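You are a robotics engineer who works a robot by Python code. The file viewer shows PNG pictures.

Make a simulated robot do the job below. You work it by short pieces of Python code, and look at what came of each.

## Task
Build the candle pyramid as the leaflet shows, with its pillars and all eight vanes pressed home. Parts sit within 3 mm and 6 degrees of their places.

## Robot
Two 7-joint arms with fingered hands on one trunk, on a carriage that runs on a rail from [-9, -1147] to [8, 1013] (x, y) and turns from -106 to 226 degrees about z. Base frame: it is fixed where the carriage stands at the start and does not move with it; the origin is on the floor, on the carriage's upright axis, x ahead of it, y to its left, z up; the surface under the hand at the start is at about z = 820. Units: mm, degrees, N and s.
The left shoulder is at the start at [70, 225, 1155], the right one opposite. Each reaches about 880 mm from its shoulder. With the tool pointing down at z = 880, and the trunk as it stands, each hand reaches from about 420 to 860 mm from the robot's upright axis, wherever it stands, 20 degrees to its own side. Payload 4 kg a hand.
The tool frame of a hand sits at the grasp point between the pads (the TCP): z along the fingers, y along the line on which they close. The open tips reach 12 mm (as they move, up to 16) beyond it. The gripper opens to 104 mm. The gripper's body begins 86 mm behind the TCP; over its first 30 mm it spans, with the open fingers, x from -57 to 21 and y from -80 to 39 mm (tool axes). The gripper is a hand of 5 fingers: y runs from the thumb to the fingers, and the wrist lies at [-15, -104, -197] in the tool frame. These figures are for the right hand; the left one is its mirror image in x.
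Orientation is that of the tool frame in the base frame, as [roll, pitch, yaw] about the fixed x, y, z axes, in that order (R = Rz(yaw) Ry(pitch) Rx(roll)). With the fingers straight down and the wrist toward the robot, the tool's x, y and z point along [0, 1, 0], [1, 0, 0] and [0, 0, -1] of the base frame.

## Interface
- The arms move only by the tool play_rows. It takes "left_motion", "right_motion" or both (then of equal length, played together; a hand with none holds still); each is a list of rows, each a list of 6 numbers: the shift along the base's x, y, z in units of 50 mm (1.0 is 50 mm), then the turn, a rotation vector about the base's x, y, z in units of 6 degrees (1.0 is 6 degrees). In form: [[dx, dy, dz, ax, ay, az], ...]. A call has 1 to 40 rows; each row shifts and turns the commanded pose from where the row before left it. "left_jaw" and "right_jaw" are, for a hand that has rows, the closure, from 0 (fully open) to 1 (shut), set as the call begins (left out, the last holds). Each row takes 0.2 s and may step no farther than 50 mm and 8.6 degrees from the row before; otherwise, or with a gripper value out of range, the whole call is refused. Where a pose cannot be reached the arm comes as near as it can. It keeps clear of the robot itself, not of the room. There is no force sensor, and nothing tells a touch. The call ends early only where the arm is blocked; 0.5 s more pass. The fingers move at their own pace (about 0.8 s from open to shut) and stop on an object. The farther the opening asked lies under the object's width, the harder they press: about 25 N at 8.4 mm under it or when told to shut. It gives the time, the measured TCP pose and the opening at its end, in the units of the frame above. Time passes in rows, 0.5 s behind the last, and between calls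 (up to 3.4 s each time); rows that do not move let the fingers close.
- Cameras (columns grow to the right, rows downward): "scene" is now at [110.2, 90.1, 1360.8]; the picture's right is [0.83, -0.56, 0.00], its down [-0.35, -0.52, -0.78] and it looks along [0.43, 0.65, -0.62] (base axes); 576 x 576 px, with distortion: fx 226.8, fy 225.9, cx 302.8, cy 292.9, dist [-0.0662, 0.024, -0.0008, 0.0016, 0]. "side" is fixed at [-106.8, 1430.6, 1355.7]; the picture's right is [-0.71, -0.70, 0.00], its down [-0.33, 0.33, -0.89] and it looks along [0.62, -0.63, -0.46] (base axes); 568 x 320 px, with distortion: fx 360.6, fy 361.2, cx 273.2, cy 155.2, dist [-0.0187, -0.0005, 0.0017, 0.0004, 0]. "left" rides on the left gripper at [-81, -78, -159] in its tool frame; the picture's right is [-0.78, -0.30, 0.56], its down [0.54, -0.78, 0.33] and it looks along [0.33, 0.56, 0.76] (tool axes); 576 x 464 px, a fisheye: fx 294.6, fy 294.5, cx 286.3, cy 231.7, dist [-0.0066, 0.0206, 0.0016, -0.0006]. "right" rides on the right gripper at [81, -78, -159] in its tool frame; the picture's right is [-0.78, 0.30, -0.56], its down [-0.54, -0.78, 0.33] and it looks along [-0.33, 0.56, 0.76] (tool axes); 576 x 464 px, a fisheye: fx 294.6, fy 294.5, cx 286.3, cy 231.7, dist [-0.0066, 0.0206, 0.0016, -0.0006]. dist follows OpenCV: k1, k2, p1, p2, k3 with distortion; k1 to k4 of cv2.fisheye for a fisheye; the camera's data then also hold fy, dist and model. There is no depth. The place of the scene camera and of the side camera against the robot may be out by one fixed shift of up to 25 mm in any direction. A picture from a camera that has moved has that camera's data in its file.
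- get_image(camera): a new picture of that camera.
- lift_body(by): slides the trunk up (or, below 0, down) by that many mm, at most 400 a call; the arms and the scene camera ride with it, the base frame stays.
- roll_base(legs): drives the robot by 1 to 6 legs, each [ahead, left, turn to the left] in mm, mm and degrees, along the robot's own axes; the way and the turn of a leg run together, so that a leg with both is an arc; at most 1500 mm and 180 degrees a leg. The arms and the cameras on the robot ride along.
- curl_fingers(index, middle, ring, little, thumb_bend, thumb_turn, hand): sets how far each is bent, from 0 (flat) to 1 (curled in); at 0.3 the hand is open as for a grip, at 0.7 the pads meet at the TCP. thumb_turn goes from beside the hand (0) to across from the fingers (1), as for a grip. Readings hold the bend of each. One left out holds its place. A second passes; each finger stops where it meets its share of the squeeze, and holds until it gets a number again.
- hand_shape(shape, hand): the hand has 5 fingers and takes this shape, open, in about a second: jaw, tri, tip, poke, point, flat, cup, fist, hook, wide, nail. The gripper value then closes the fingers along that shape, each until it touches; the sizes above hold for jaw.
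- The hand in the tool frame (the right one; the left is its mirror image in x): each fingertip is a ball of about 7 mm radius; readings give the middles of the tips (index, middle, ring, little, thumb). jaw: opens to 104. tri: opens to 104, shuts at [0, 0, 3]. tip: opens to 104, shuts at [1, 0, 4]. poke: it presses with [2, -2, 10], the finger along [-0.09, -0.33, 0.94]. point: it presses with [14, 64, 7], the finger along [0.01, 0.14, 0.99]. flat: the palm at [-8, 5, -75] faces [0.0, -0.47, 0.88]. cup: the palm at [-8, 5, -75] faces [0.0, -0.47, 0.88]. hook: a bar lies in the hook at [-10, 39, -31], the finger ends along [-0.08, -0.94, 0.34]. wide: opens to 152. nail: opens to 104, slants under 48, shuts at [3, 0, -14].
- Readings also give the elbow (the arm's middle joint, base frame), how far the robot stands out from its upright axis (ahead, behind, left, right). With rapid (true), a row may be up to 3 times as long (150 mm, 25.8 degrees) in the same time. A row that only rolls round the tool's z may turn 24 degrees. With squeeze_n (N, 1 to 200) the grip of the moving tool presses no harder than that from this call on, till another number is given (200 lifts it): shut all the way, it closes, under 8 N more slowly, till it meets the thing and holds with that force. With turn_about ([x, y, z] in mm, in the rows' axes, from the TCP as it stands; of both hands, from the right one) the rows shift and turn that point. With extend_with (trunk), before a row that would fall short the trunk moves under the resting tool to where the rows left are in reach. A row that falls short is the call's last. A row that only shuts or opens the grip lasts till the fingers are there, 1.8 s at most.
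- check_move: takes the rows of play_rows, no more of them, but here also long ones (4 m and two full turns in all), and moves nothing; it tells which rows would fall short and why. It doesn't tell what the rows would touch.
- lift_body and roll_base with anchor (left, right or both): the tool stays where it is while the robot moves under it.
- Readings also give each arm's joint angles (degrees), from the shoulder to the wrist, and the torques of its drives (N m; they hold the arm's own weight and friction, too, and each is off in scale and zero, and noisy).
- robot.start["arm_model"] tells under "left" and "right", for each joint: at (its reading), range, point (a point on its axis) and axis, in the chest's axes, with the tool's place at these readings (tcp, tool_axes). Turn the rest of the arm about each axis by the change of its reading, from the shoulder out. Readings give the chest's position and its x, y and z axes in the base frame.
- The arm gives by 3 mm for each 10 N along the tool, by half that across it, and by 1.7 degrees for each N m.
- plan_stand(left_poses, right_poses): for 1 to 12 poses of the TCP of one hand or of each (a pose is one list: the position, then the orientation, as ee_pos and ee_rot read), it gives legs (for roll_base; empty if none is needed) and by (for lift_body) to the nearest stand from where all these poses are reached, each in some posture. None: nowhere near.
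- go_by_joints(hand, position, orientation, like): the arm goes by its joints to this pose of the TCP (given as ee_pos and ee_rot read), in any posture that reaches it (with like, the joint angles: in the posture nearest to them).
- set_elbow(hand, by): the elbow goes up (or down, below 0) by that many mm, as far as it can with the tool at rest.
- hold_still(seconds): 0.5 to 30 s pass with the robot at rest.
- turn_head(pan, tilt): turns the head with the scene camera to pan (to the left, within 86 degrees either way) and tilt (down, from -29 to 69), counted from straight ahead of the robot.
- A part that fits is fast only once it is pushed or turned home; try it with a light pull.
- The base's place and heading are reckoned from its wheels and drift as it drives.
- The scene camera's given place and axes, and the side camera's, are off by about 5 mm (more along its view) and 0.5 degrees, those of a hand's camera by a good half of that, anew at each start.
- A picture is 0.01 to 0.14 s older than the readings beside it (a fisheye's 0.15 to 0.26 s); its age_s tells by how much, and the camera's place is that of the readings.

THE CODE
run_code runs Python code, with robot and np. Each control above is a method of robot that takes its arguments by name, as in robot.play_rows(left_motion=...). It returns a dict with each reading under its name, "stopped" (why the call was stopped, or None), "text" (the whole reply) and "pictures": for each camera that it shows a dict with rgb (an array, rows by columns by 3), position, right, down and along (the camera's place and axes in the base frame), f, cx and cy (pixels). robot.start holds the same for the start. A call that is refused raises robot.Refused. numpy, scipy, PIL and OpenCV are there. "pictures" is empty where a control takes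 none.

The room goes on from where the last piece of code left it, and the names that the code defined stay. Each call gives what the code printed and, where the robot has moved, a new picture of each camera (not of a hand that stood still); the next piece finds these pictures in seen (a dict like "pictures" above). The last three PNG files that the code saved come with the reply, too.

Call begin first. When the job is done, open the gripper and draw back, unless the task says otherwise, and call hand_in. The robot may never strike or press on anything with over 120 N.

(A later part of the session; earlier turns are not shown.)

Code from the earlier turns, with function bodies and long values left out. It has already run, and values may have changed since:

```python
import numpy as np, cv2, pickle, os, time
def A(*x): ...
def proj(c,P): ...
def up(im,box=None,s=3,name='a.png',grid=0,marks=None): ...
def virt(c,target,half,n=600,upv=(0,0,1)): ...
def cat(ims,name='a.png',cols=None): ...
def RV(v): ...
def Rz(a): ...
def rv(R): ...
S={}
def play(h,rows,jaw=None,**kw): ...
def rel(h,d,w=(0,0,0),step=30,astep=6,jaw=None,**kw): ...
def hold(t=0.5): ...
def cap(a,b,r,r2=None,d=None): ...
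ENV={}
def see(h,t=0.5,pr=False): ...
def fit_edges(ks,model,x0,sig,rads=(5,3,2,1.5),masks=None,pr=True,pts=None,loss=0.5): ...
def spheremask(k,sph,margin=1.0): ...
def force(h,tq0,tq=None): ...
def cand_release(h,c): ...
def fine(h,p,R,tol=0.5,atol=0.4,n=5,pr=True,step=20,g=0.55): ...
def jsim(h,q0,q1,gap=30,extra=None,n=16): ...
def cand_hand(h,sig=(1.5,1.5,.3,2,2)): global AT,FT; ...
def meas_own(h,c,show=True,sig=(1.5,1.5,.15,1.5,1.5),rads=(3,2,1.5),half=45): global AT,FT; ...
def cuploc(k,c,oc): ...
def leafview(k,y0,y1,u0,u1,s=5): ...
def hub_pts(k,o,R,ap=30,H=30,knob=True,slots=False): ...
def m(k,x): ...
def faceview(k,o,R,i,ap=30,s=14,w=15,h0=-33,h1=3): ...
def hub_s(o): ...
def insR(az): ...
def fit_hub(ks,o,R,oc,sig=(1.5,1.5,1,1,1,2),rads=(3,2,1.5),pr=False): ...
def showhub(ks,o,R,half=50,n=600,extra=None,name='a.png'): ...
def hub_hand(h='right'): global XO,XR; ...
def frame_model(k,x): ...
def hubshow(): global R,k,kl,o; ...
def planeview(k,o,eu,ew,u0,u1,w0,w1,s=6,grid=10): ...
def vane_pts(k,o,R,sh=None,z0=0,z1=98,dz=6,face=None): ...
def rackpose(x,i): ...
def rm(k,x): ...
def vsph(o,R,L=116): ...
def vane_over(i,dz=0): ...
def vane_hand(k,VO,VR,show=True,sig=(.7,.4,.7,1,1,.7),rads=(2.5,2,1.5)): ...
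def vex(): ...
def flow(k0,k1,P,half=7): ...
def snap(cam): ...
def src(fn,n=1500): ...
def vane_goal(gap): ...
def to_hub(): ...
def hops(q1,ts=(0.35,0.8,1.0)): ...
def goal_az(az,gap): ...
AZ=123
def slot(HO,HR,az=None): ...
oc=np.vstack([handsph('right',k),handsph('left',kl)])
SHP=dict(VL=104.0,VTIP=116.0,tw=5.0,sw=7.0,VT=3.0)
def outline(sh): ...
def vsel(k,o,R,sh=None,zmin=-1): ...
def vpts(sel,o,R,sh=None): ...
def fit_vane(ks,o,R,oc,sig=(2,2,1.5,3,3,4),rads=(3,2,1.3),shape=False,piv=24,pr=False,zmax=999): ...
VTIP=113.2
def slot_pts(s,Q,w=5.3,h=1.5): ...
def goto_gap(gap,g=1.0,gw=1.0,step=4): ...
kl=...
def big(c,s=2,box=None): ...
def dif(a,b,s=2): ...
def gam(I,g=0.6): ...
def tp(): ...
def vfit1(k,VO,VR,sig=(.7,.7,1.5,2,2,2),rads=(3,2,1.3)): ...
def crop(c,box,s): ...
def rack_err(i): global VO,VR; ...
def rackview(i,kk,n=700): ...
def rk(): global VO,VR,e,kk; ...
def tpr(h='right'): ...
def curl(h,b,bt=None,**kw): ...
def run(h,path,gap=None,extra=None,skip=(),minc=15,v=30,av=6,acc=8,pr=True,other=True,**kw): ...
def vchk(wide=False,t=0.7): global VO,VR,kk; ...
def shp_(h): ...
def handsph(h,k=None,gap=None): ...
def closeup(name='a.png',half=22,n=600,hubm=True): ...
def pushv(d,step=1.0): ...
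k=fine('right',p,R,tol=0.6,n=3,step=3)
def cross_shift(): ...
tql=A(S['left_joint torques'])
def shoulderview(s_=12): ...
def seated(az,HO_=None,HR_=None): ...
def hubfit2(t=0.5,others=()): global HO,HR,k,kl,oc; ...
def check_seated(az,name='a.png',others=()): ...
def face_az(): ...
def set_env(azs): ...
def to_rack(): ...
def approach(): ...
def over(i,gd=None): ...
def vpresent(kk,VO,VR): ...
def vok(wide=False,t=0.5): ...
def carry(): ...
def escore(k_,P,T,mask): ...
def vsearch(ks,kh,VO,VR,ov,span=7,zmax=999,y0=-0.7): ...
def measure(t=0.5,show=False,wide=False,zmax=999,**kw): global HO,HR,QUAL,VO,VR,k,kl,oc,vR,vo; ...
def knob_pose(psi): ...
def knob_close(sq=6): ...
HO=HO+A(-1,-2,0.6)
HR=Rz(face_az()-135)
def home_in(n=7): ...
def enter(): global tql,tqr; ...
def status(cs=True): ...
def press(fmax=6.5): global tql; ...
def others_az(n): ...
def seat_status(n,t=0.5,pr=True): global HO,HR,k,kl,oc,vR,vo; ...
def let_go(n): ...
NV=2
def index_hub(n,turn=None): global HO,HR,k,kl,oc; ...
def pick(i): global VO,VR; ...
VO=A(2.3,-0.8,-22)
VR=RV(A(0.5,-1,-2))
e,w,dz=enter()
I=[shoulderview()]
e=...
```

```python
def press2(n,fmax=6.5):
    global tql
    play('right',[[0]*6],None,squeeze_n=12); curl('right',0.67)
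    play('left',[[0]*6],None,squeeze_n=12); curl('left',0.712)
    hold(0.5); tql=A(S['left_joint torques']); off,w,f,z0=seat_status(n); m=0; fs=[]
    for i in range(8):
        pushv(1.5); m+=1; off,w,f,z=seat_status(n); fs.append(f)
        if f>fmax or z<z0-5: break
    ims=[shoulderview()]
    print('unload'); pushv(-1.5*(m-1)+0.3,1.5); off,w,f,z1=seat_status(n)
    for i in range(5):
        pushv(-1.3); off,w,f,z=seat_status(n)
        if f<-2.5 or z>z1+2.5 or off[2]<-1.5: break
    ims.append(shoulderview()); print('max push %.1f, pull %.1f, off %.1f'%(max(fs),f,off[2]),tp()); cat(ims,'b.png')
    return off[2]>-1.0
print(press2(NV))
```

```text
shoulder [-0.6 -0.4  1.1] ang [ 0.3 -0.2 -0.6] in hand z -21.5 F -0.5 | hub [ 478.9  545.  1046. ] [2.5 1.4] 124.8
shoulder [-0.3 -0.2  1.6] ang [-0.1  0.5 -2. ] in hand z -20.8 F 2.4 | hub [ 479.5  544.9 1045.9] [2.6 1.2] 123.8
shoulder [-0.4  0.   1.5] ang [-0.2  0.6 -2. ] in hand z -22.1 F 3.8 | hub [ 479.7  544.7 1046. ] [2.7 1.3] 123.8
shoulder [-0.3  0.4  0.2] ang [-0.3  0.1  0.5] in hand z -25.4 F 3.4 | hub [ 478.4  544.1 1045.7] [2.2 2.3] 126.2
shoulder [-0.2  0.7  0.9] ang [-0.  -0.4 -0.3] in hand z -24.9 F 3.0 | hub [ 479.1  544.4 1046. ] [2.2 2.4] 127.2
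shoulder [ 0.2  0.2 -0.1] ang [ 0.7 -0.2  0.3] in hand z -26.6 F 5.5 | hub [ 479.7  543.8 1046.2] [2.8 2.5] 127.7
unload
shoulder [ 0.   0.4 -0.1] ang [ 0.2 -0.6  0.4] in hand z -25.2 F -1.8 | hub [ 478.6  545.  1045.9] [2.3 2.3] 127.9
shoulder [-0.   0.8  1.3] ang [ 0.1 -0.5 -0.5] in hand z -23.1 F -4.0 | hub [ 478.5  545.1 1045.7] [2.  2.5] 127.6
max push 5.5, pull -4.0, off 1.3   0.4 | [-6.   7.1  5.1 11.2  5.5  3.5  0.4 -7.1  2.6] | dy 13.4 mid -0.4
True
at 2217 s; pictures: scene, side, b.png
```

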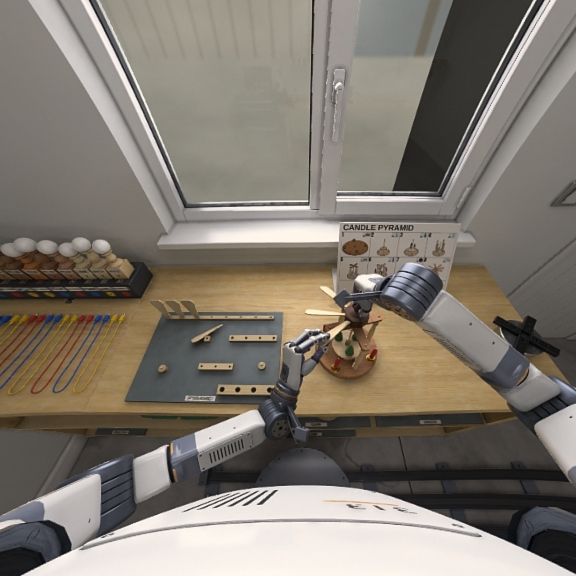

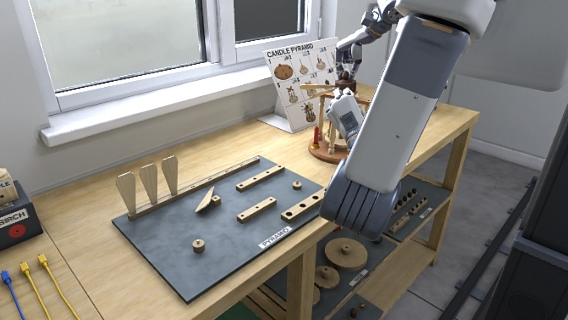

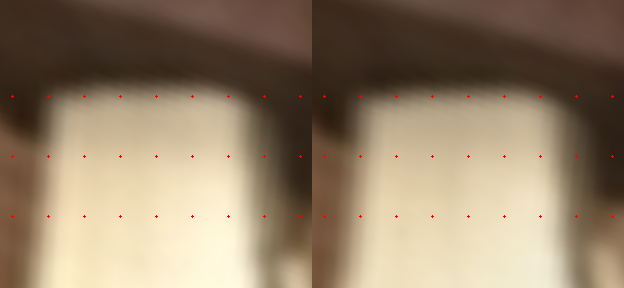

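```python
pushv(1.5)
r,I=let_go(NV); cat(I,'b.png')
ok=abs(r[0][2])<2 and np.abs(r[1]).max()<2.5
print(ok)
if ok:
    NV=3
    s,Q=slot(HO,HR); rel('left',-Q[:,2]*25,step=10)
    cat(index_hub(NV),'a.png')
```

```text
shoulder [ 0.6  0.8 -0.5] ang [ 0.9  0.9 -0.2] in hand z 20.5 F -0.5 | hub [ 479.   545.1 1045.6] [1.8 2.5] 127.2
True
hub [ 479.7  543.4 1045.3] [-1.2  2.5 -0. ] face 125.5  14.9 | [  7.   15.    6.3 -11.8  14.6   5.6   1.4 -13.8   3.3] | dy 28.6 mid 0.5[0.62, 0.63, 0.95, 0.96, 0.66, 1.0]fingers
at 2240 s; pictures: scene, left, side, b.png, a.png
```

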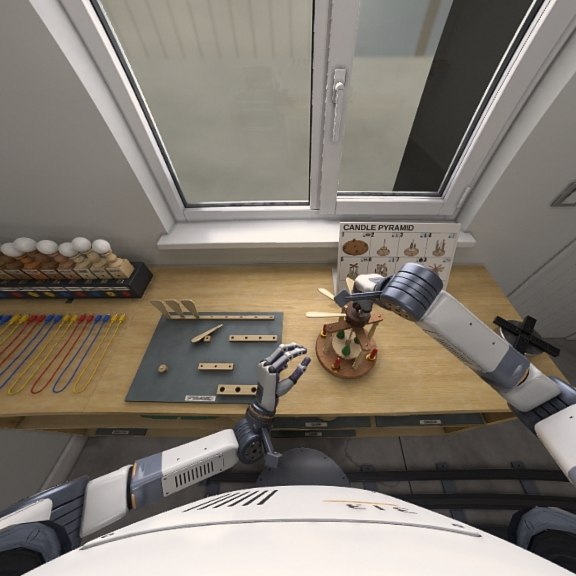

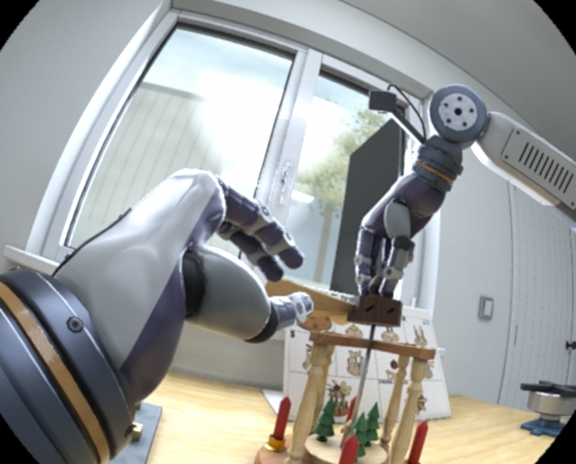

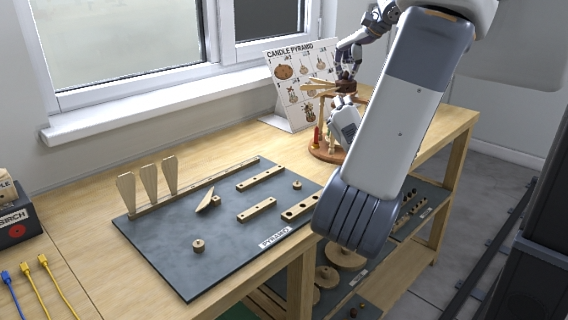

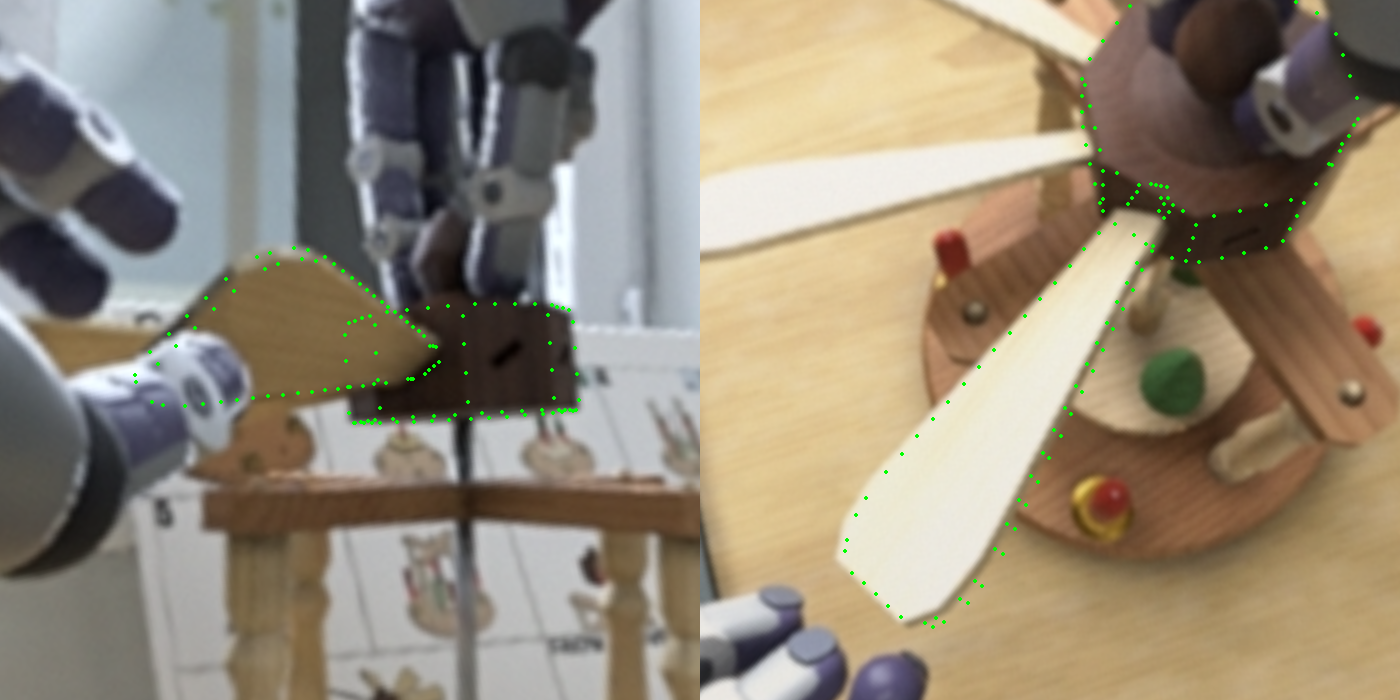

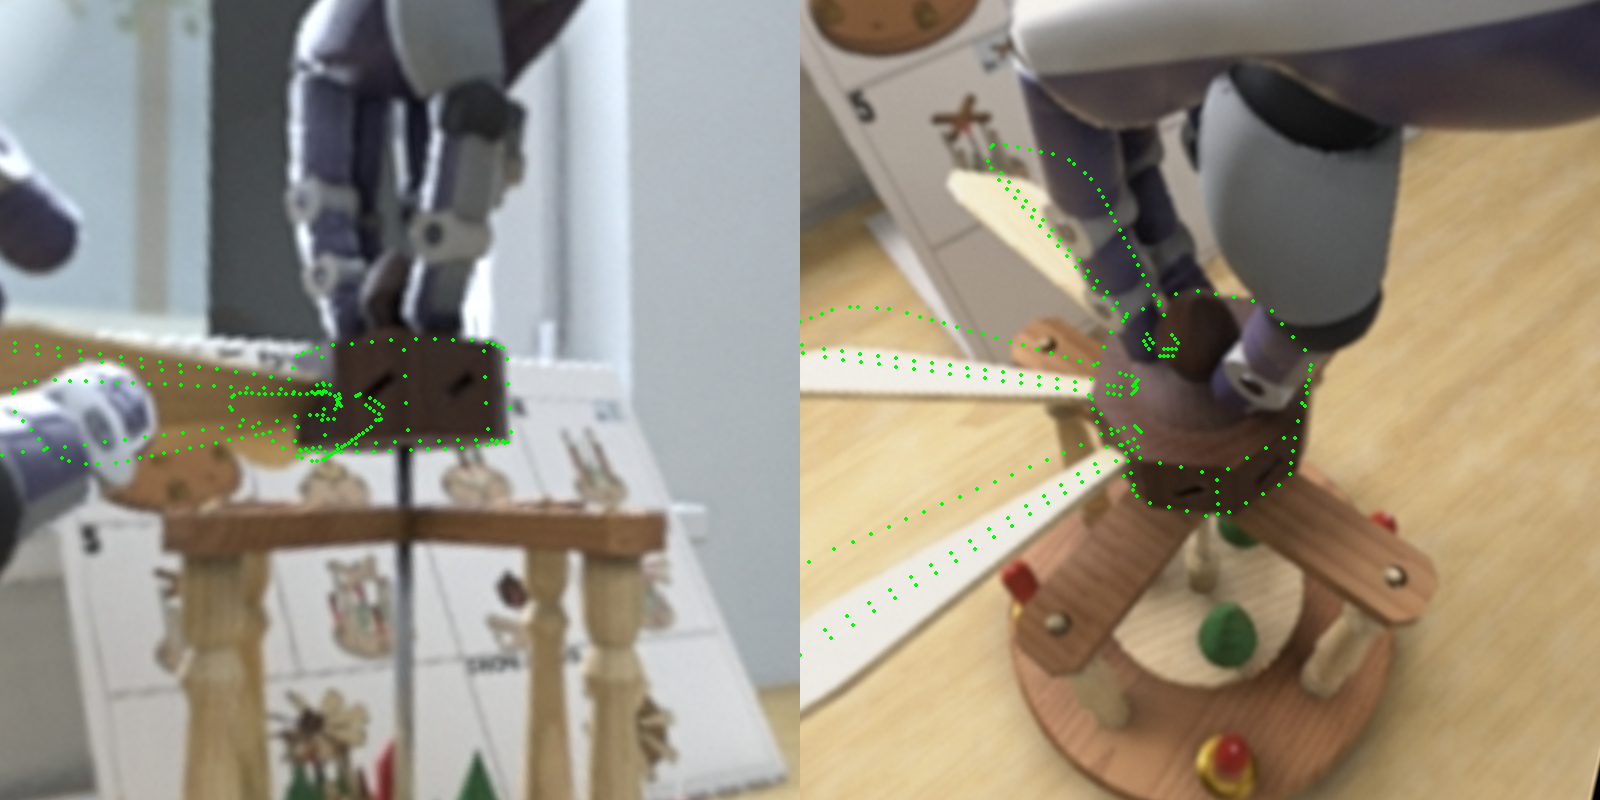

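```python
for n in ['fit_hub','fit_edges','fit_vane','escore','vsel','vpts','hub_pts','spheremask']:
    src(n)
```

```text
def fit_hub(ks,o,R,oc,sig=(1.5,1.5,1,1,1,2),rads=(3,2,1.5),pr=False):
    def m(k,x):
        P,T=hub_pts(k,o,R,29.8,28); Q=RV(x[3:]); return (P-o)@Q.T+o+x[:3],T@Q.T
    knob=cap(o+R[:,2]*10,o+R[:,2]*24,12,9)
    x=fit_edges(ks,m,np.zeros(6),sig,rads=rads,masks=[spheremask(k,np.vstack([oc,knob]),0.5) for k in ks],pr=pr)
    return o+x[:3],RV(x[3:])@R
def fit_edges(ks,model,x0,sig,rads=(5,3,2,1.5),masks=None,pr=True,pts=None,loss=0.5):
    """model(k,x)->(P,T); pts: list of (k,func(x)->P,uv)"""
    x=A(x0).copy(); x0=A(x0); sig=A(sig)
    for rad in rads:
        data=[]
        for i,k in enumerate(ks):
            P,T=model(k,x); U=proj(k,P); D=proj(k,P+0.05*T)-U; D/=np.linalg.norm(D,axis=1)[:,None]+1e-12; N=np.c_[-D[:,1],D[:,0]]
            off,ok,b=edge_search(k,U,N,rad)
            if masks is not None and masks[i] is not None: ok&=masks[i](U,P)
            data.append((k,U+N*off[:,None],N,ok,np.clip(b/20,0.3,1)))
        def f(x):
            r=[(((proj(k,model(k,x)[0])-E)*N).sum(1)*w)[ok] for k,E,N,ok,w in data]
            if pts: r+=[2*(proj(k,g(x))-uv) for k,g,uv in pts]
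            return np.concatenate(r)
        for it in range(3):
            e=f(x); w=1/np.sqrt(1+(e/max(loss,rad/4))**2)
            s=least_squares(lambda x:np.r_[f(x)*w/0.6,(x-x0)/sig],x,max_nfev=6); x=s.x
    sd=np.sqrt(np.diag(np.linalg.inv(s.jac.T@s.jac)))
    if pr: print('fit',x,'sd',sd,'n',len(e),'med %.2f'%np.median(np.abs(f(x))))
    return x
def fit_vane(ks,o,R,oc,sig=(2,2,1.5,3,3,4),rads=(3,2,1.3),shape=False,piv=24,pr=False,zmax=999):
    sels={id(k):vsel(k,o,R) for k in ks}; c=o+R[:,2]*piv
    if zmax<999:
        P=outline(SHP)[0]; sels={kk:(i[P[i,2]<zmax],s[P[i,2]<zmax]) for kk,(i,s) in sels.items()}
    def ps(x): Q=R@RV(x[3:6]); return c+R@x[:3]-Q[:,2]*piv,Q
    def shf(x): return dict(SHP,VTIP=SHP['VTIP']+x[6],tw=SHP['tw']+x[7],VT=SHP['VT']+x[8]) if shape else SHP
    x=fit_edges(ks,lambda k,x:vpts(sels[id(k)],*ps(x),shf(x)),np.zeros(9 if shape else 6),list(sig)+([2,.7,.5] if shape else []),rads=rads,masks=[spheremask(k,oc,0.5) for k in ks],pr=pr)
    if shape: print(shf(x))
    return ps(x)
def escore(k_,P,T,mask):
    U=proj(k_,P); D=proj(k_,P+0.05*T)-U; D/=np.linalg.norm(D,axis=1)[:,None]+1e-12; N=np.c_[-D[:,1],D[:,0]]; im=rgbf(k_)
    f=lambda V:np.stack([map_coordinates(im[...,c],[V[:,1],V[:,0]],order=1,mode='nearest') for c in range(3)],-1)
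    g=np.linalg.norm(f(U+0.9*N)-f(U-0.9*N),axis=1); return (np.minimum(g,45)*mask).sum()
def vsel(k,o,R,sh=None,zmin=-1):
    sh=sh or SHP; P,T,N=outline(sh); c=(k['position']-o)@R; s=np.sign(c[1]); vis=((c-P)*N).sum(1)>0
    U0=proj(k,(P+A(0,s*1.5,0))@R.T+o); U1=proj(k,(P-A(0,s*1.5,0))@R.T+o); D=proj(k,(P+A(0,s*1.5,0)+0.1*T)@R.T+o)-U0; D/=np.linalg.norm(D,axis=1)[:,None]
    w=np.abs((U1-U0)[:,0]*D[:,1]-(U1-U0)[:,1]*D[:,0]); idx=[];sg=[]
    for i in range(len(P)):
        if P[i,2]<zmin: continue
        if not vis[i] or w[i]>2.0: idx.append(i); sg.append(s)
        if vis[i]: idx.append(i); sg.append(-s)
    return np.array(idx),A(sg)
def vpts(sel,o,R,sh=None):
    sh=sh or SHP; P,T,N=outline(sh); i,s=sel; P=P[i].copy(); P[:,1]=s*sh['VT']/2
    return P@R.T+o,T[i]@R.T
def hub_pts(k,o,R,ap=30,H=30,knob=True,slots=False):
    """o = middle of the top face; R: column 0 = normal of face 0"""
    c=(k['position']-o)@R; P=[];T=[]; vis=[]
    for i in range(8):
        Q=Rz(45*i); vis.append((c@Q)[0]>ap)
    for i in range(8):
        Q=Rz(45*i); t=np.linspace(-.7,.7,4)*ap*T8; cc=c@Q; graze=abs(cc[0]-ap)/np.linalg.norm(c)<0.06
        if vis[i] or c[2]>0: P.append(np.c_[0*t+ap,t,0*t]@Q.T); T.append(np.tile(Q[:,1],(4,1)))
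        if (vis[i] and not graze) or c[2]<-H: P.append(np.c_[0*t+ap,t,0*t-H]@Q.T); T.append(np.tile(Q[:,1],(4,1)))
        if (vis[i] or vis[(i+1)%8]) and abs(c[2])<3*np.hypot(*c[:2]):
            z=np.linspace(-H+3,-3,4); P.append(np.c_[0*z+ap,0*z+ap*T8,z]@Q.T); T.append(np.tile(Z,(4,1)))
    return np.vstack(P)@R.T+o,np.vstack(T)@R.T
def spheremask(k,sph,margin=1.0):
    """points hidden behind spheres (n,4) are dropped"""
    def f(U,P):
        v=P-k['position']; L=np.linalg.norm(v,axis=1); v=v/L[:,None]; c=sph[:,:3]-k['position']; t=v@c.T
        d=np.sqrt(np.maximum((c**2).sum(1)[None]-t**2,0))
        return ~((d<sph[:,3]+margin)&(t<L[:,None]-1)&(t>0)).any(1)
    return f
at 2240 s; pictures: none, as the robot has not moved
```

```python
def rotor_pts(k_,o,R,azs,parts=False):
    Ps=[hub_pts(k_,o,R,29.8,28)]
    for a in azs:
        vo_,vR_=seated(a,o,R); i,sg=vsel(k_,vo_,vR_); m=outline(SHP)[0][i,2]<100; Ps.append(vpts((i[m],sg[m]),vo_,vR_))
    if parts: return Ps
    return np.vstack([p for p,t in Ps]),np.vstack([t for p,t in Ps])
def rotor_mask(k_,o,R,azs,ov):
    """hidden behind the hands, the hub or another vane"""
    Ps=rotor_pts(k_,o,R,azs,True); out=[]; c=k_['position']
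    knob=cap(o+R[:,2]*10,o+R[:,2]*24,12,9)
    P0=outline(SHP)[0]; zz=np.sort(np.unique(P0[:,2])); 
    def halfw(z): return np.interp(z,[0,18,104],[12,21.5,8])
    for j,(P,T) in enumerate(Ps):
        m=spheremask(k_,np.vstack([ov,knob]),0.5)(None,P)
        if j>0:  # hub body
            for t in np.linspace(0.02,0.6,40):
                X=(P+(c-P)*t-o)@R; m&=~((np.hypot(X[:,0],X[:,1])<32)&(X[:,2]<2)&(X[:,2]>-29))
        for jj,a in enumerate(azs):
            if jj+1==j: continue
            vo_,vR_=seated(a,o,R); cl=(c-vo_)@vR_; Pl=(P-vo_)@vR_; t=-Pl[:,1]/(cl[1]-Pl[:,1]); X=Pl+(cl-Pl)*t[:,None]
            m&=~((t>0)&(t<1)&(X[:,2]>-2)&(X[:,2]<104)&(np.abs(X[:,0])<halfw(X[:,2])+2))
        out.append(m)
    return np.concatenate(out)
def fit_rotor(ks,o,R,azs,ov,span=10,sig=(1.5,1.5,1,2,2,3),rads=(3,2,1.5),pr=False):
    if span:
        res=[]
        ms=[rotor_mask(k_,o,R,azs,ov) for k_ in ks]; PT=[rotor_pts(k_,o,R,azs) for k_ in ks]
        for a in np.arange(-span,span+.1,0.5):
            Q=RV(R[:,2]*a); res.append((sum(escore(k_,(P-o)@Q.T+o,T@Q.T,m) for k_,(P,T),m in zip(ks,PT,ms)),a))
        R=RV(R[:,2]*max(res)[1])@R
    PT={id(k_):rotor_pts(k_,o,R,azs) for k_ in ks}; ms=[rotor_mask(k_,o,R,azs,ov) for k_ in ks]
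    def m(k_,x): P,T=PT[id(k_)]; Q=RV(x[3:]); return (P-o)@Q.T+o+x[:3],T@Q.T
    x=fit_edges(ks,m,np.zeros(6),sig,rads=rads,masks=[(lambda U,P,mm=mm:mm) for mm in ms],pr=pr)
    return o+x[:3],RV(x[3:])@R
def rotor_view(ks,azs,ov,half=150,n=800):
    return [up(v,None,1,None,marks=proj(v,rotor_pts(kk,HO,HR,azs)[0][rotor_mask(kk,HO,HR,azs,ov)])) for kk in ks for v in [virt(kk,HO-A(0,0,14),half,n)]]
def hubs(): return 'hub %s tilt %s face %.1f'%(np.round(HO,1),np.round(HR[:2,2]*57.3,1),face_az())
HO,HR=fit_rotor([k,kl],HO,HR,others_az(3),oc,pr=True); print(hubs())
HO,HR=fit_rotor([k,kl],HO,HR,others_az(3),oc,span=0,pr=True); print(hubs())
cat(rotor_view([kl,k],others_az(3),oc),'a.png')
```

```text
fit [ 0.15 -0.    0.04  0.82  1.11  0.12] sd [0.11 0.11 0.13 0.11 0.09 0.08] n 274 med 0.17
hub [ 479.8  543.4 1045.3] tilt [3.6 0.4] face 133.1
fit [-0.02  0.01  0.04  0.03 -0.    0.01] sd [0.11 0.11 0.13 0.11 0.09 0.08] n 280 med 0.19
hub [ 479.8  543.4 1045.4] tilt [3.6 0.3] face 133.1
at 2240 s; pictures: a.png
```

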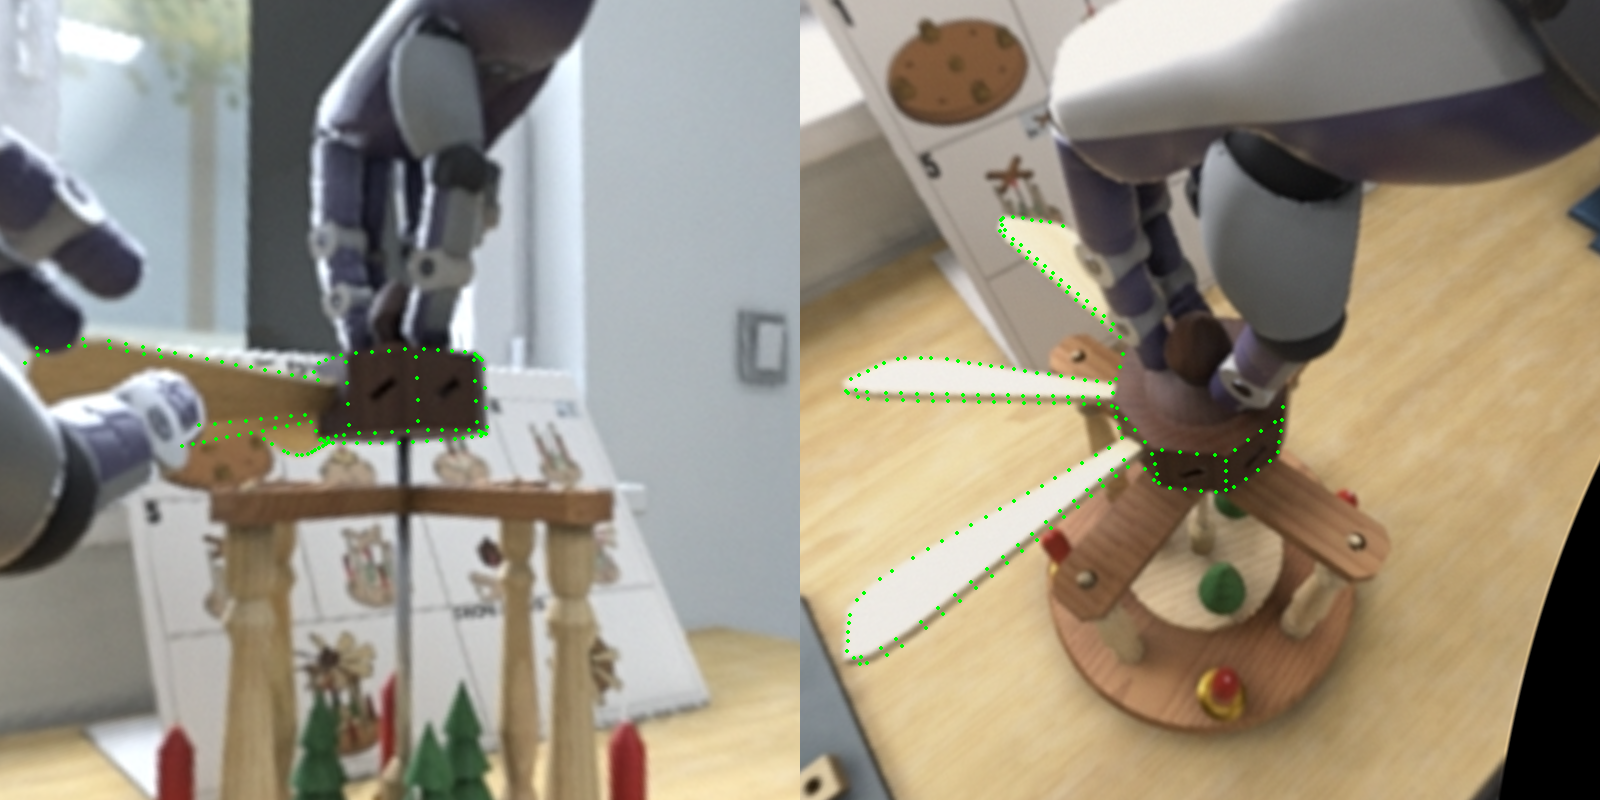

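```python
def index_hub(n,turn=None):
    """n vanes are seated; turn the hub clockwise so that the next free slot faces AZ"""
    global HO,HR,kl,k,oc
    turn=face_az()-AZ+45+3 if turn is None else turn
    play('right',[[0]*6],None,squeeze_n=4); curl('right',0.58); k_=see('right')
    p,R=knob_pose(5+turn); rel('right',p-k_['p'],rv(R@k_['R'].T),astep=5); fine('right',p,R,tol=0.7,n=2,step=3,pr=False)
    knob_close(6)
    rel('right',(0,0,0),(0,0,-turn),astep=2.5)
    p,R=knob_pose(5); fine('right',p,R,tol=0.7,atol=1,n=2,step=3,pr=False)
    HR=RV(A(0,2,0))@Rz(-turn+3)@Rz(np.degrees(np.arctan2(HR[1,0],HR[0,0])))
    oth=others_az(n)
    kl=see('left',0.5); k=see('right',0); oc=np.vstack([handsph('right',k),handsph('left',kl)])
    HO,HR=fit_rotor([k,kl],HO,HR,oth,oc,span=12,rads=(5,4,3,2),sig=(1.5,1.5,1,2.5,2.5,3)); HO,HR=fit_rotor([k,kl],HO,HR,oth,oc,span=2)
    print(hubs(),tpr()); set_env(oth)
    return rotor_view([kl,k],oth,oc)
def measure(t=0.5,show=False,wide=False,zmax=999,**kw):
    global kl,k,HO,HR,VO,VR,vo,vR,oc,QUAL
    kl=see('left',t); k=see('right',0)
    oc=np.vstack([handsph('right',k),handsph('left',kl)])
    ov=np.vstack([oc]+[ENV[n] for n in ENV if n.startswith('V')])
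    VO,VR,QUAL=vsearch([kl,k],kl,VO,VR,ov,span=8 if wide else 3,zmax=zmax)
    vo,vR=fit_vane([kl,k],kl['p']+kl['R']@VO,kl['R']@VR,ov,sig=(1,.7,1.5,1.5,1.5,4),rads=(2.5,1.8,1.3),zmax=zmax)
    VO=kl['R'].T@(vo-kl['p']); VR=kl['R'].T@vR
    HO,HR=fit_rotor([k,kl],HO,HR,others_az(NV),np.vstack([oc,vsph(vo,vR,min(114,zmax))+A(0,0,0,.5)]),span=3,sig=(1.5,1.5,1,1.5,1.5,2))
    s,Q=slot(HO,HR); e=Q.T@(vo+vR[:,2]*VTIP-s); w=rv(Q.T@vR)
    print('tip-slot',np.round(e,2),'ang',np.round(w,1),'q %.2f'%QUAL,'| hand',np.round(VO,1),np.round(rv(VR),1),'|',hubs())
    return e,w
def seat_status(n,t=0.5,pr=True):
    """vane at AZ seeded from the hub; n others are seated"""
    global kl,k,HO,HR,oc,vo,vR
    kl=see('left',t); k=see('right',0); oc=np.vstack([handsph('right',k),handsph('left',kl)])
    HO,HR=fit_rotor([k,kl],HO,HR,others_az(n),np.vstack([oc,vsph(*seated(AZ),104)+A(0,0,0,1)]),span=5,sig=(2,2,1,2,2,2))
    oth=[vsph(*seated(a),104)+A(0,0,0,1) for a in others_az(n)]
    o0,Q=seated(AZ)
    vo,vR=fit_vane([kl,k],o0,Q,np.vstack([oc]+oth),sig=(.4,.4,2,1.5,1.5,1.5),piv=104,zmax=100,rads=(3,2,1.3))
    off=Q.T@(vo+vR[:,2]*104-o0-Q[:,2]*104); FL=force('left',tql)@Q; zin=(kl['R'].T@(vo-kl['p']))[2]
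    if pr: print('shoulder',np.round(off,1),'ang',np.round(rv(Q.T@vR),1),'in hand z %.1f'%zin,'F %.1f'%FL[2],'|',hubs())
    return off,rv(Q.T@vR),FL[2],zin
cat(index_hub(3,11),'a.png')
```

```text
hub [ 478.1  543.8 1045.5] tilt [ 3.4 -0.1] face 126.1  14.8 | [  6.9  13.5   5.2 -11.2  15.1   5.4  -0.7 -14.4   4. ] | dy 28.7 mid -0.0[0.63, 0.63, 0.95, 0.96, 0.66, 1.0]fingers
at 2252 s; pictures: scene, side, a.png
```

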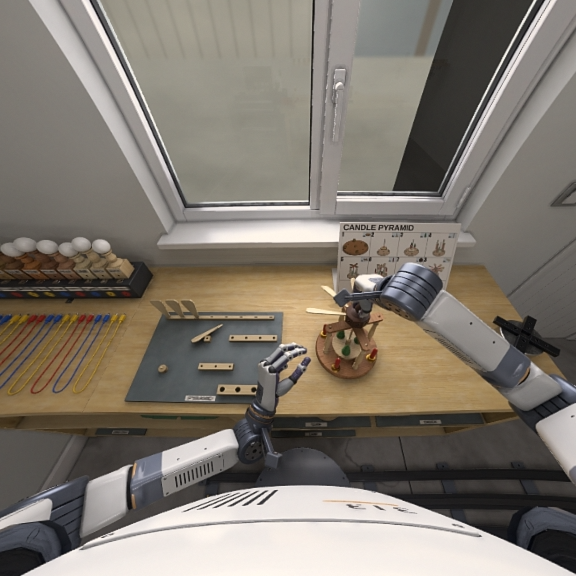

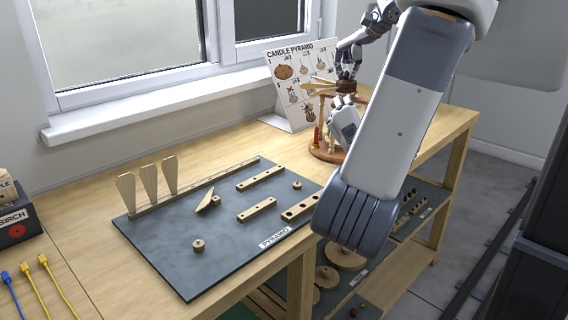

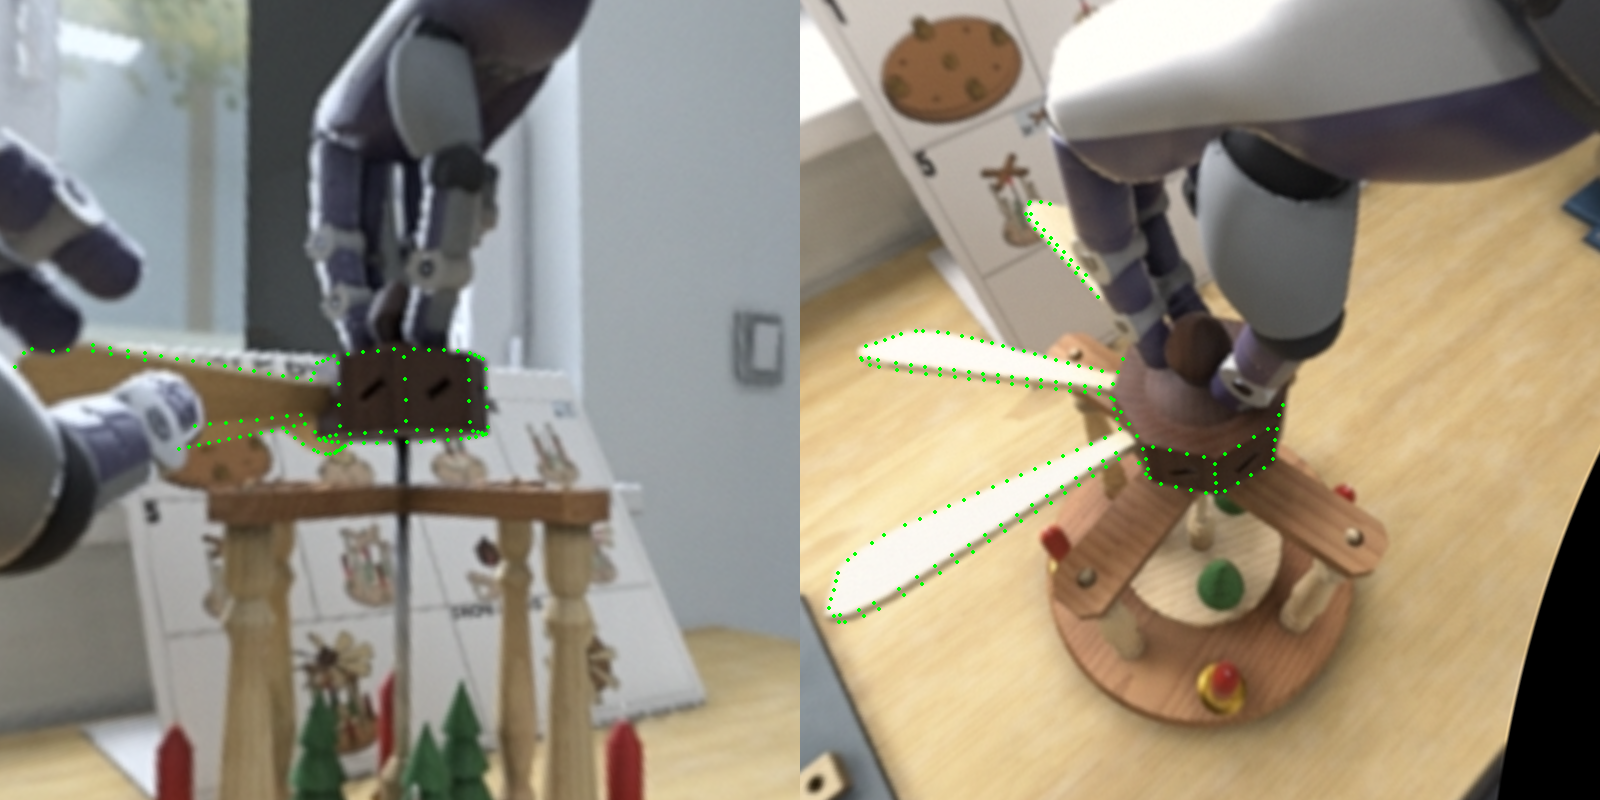

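```python
to_rack(); cat(pick(2),'a.png')
```

```text
0.3 [26.6, 64.7, -62.2, 112.1, 49.3, 20.1, 42.4] 16.5
0.7 [37.7, 67.7, -54.8, 120.4, 48.1, -33.7, 49.5] 16.5
1.0 [46.6, 70.1, -49.9, 126.1, 49.3, -73.2, 52.8] 16.5
fine left 4 at [ 601.14 1068.14  924.38] err [-0.04  0.3   0.48] [-0.01 -0.07 -0.11]
  2.3 | [ -6.2   6.    2.8  10.8   6.8   2.5   1.1 -10.3   2.5] | dy 16.7 mid -2.0
      2.3 | [ -6.2   6.    2.8  10.8   6.8   2.5   1.1 -10.3   2.5] | dy 16.7 mid -2.0 [  2.7  -1.2 -20.4] [ 0.2 -1.1  1. ] [ 0.6 -1.6 92.7]
      2.3 | [ -6.2   6.    2.8  10.8   6.8   2.5   1.1 -10.3   2.5] | dy 16.7 mid -2.0 [  3.   -1.2 -20.6] [ 0.6 -1.6  1.2] [-0.2 -2.3 92.5]
      2.3 | [ -6.2   6.    2.8  10.8   6.8   2.5   1.1 -10.3   2.5] | dy 16.7 mid -2.0 [  3.4  -2.3 -22.1] [-1.5  0.3 -1.6] [ 4.   0.7 91. ]
  2.3 | [ -6.2   6.    2.8  10.8   6.8   2.5   1.1 -10.3   2.5] | dy 16.7 mid -2.0
at 2278 s; pictures: scene, left, side, a.png
```

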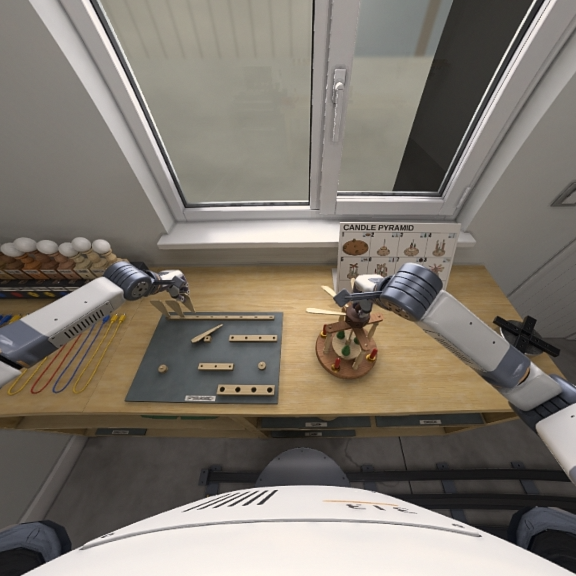

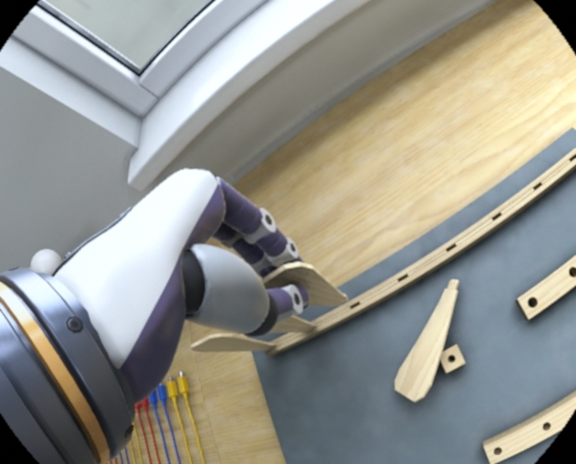

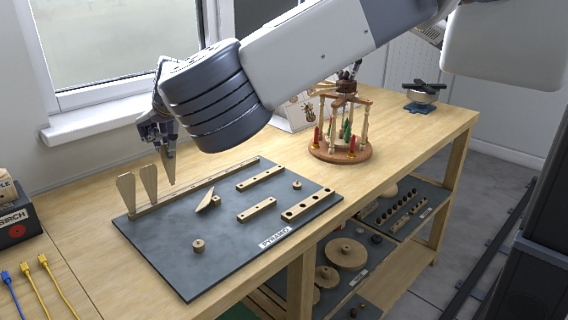

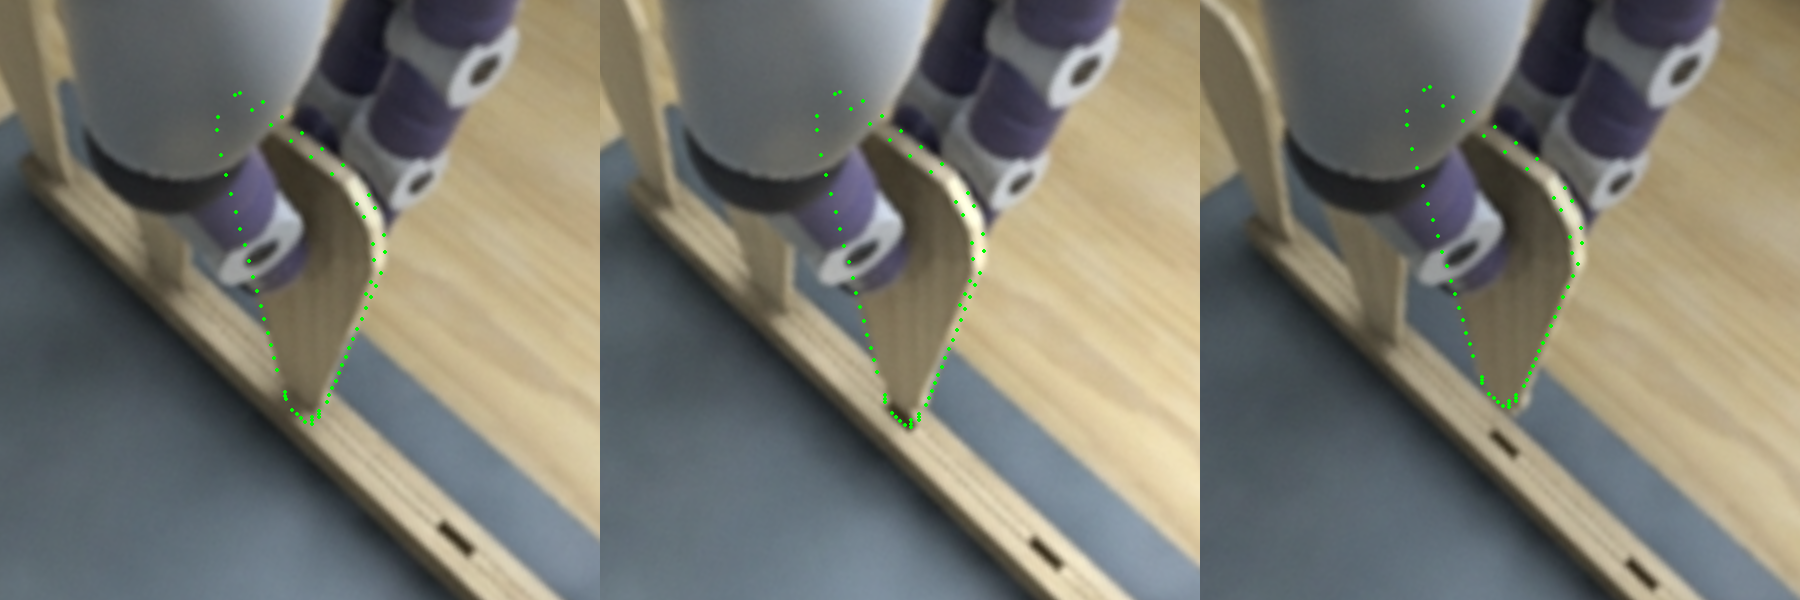

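```python
V0s=(A(2.3,-1.4,-21),RV(A(1,0,0)))
VO,VR=V0s
carry()
print(VO,rv(VR))
VO,VR=V0s
measure(wide=True); measure(0); closeup()
```

```text
2.3 | [ -6.2   6.    2.8  10.8   6.8   2.5   1.1 -10.3   2.5] | dy 16.7 mid -2.0 [  3.   -2.3 -22.5] [-1.4  0.3 -0.7] [ 3.6  0.4 90.7]
      2.3 | [ -6.2   6.    2.8  10.8   6.8   2.5   1.1 -10.3   2.5] | dy 16.7 mid -2.0 [  3.4  -2.7 -22.9] [-2.   0.2 -1.8] [ 3.9  1.2 90.3]
      2.3 | [ -6.2   6.    2.8  10.8   6.8   2.5   1.1 -10.3   2.5] | dy 16.7 mid -2.0 [  3.4  -2.8 -22.9] [-2.2  0.4 -2.6] [ 4.3  1.4 90.2]
0.25 [37.4, 67.3, -51.8, 121.0, 49.4, -40.7, 47.7] 2.3
0.45 [34.3, 66.5, -58.4, 117.0, 50.7, -12.9, 44.3] 2.3
0.75 [25.1, 64.2, -63.2, 111.1, 48.0, 26.9, 42.0] 2.3
      2.3 | [ -6.2   6.    2.8  11.    5.6   2.8   1.1 -10.3   2.5] | dy 16.1 mid -2.3 [  3.2  -2.4 -23.2] [-0.8  0.2 -2.8] [ 3.7 -0.8 90. ]
      2.3 | [ -6.2   6.    2.8  11.    5.6   2.8   1.1 -10.3   2.5] | dy 16.1 mid -2.3 [  3.1  -1.8 -21.8] [ 0.7 -1.2 -2. ] [ 0.7 -3.1 91.4]
[  3.09  -1.83 -21.81] [ 0.65 -1.2  -1.97]
tip-slot [  4.79  -0.75 -19.56] ang [0.1 3.5 1.1] q 1.09 | hand [  1.7  -2.  -22.6] [ 0.9  2.2 -0.6] | hub [ 477.6  544.  1045.7] tilt [ 3.5 -0.4] face 125.8
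tip-slot [  5.29  -1.07 -19.67] ang [0.1 3.7 1. ] q 1.03 | hand [  1.5  -2.  -22.6] [ 1.   2.4 -0.8] | hub [ 477.6  543.8 1045.7] tilt [ 3.7 -0.4] face 125.7
at 2300 s; pictures: scene, left, side, b.png, a.png
```

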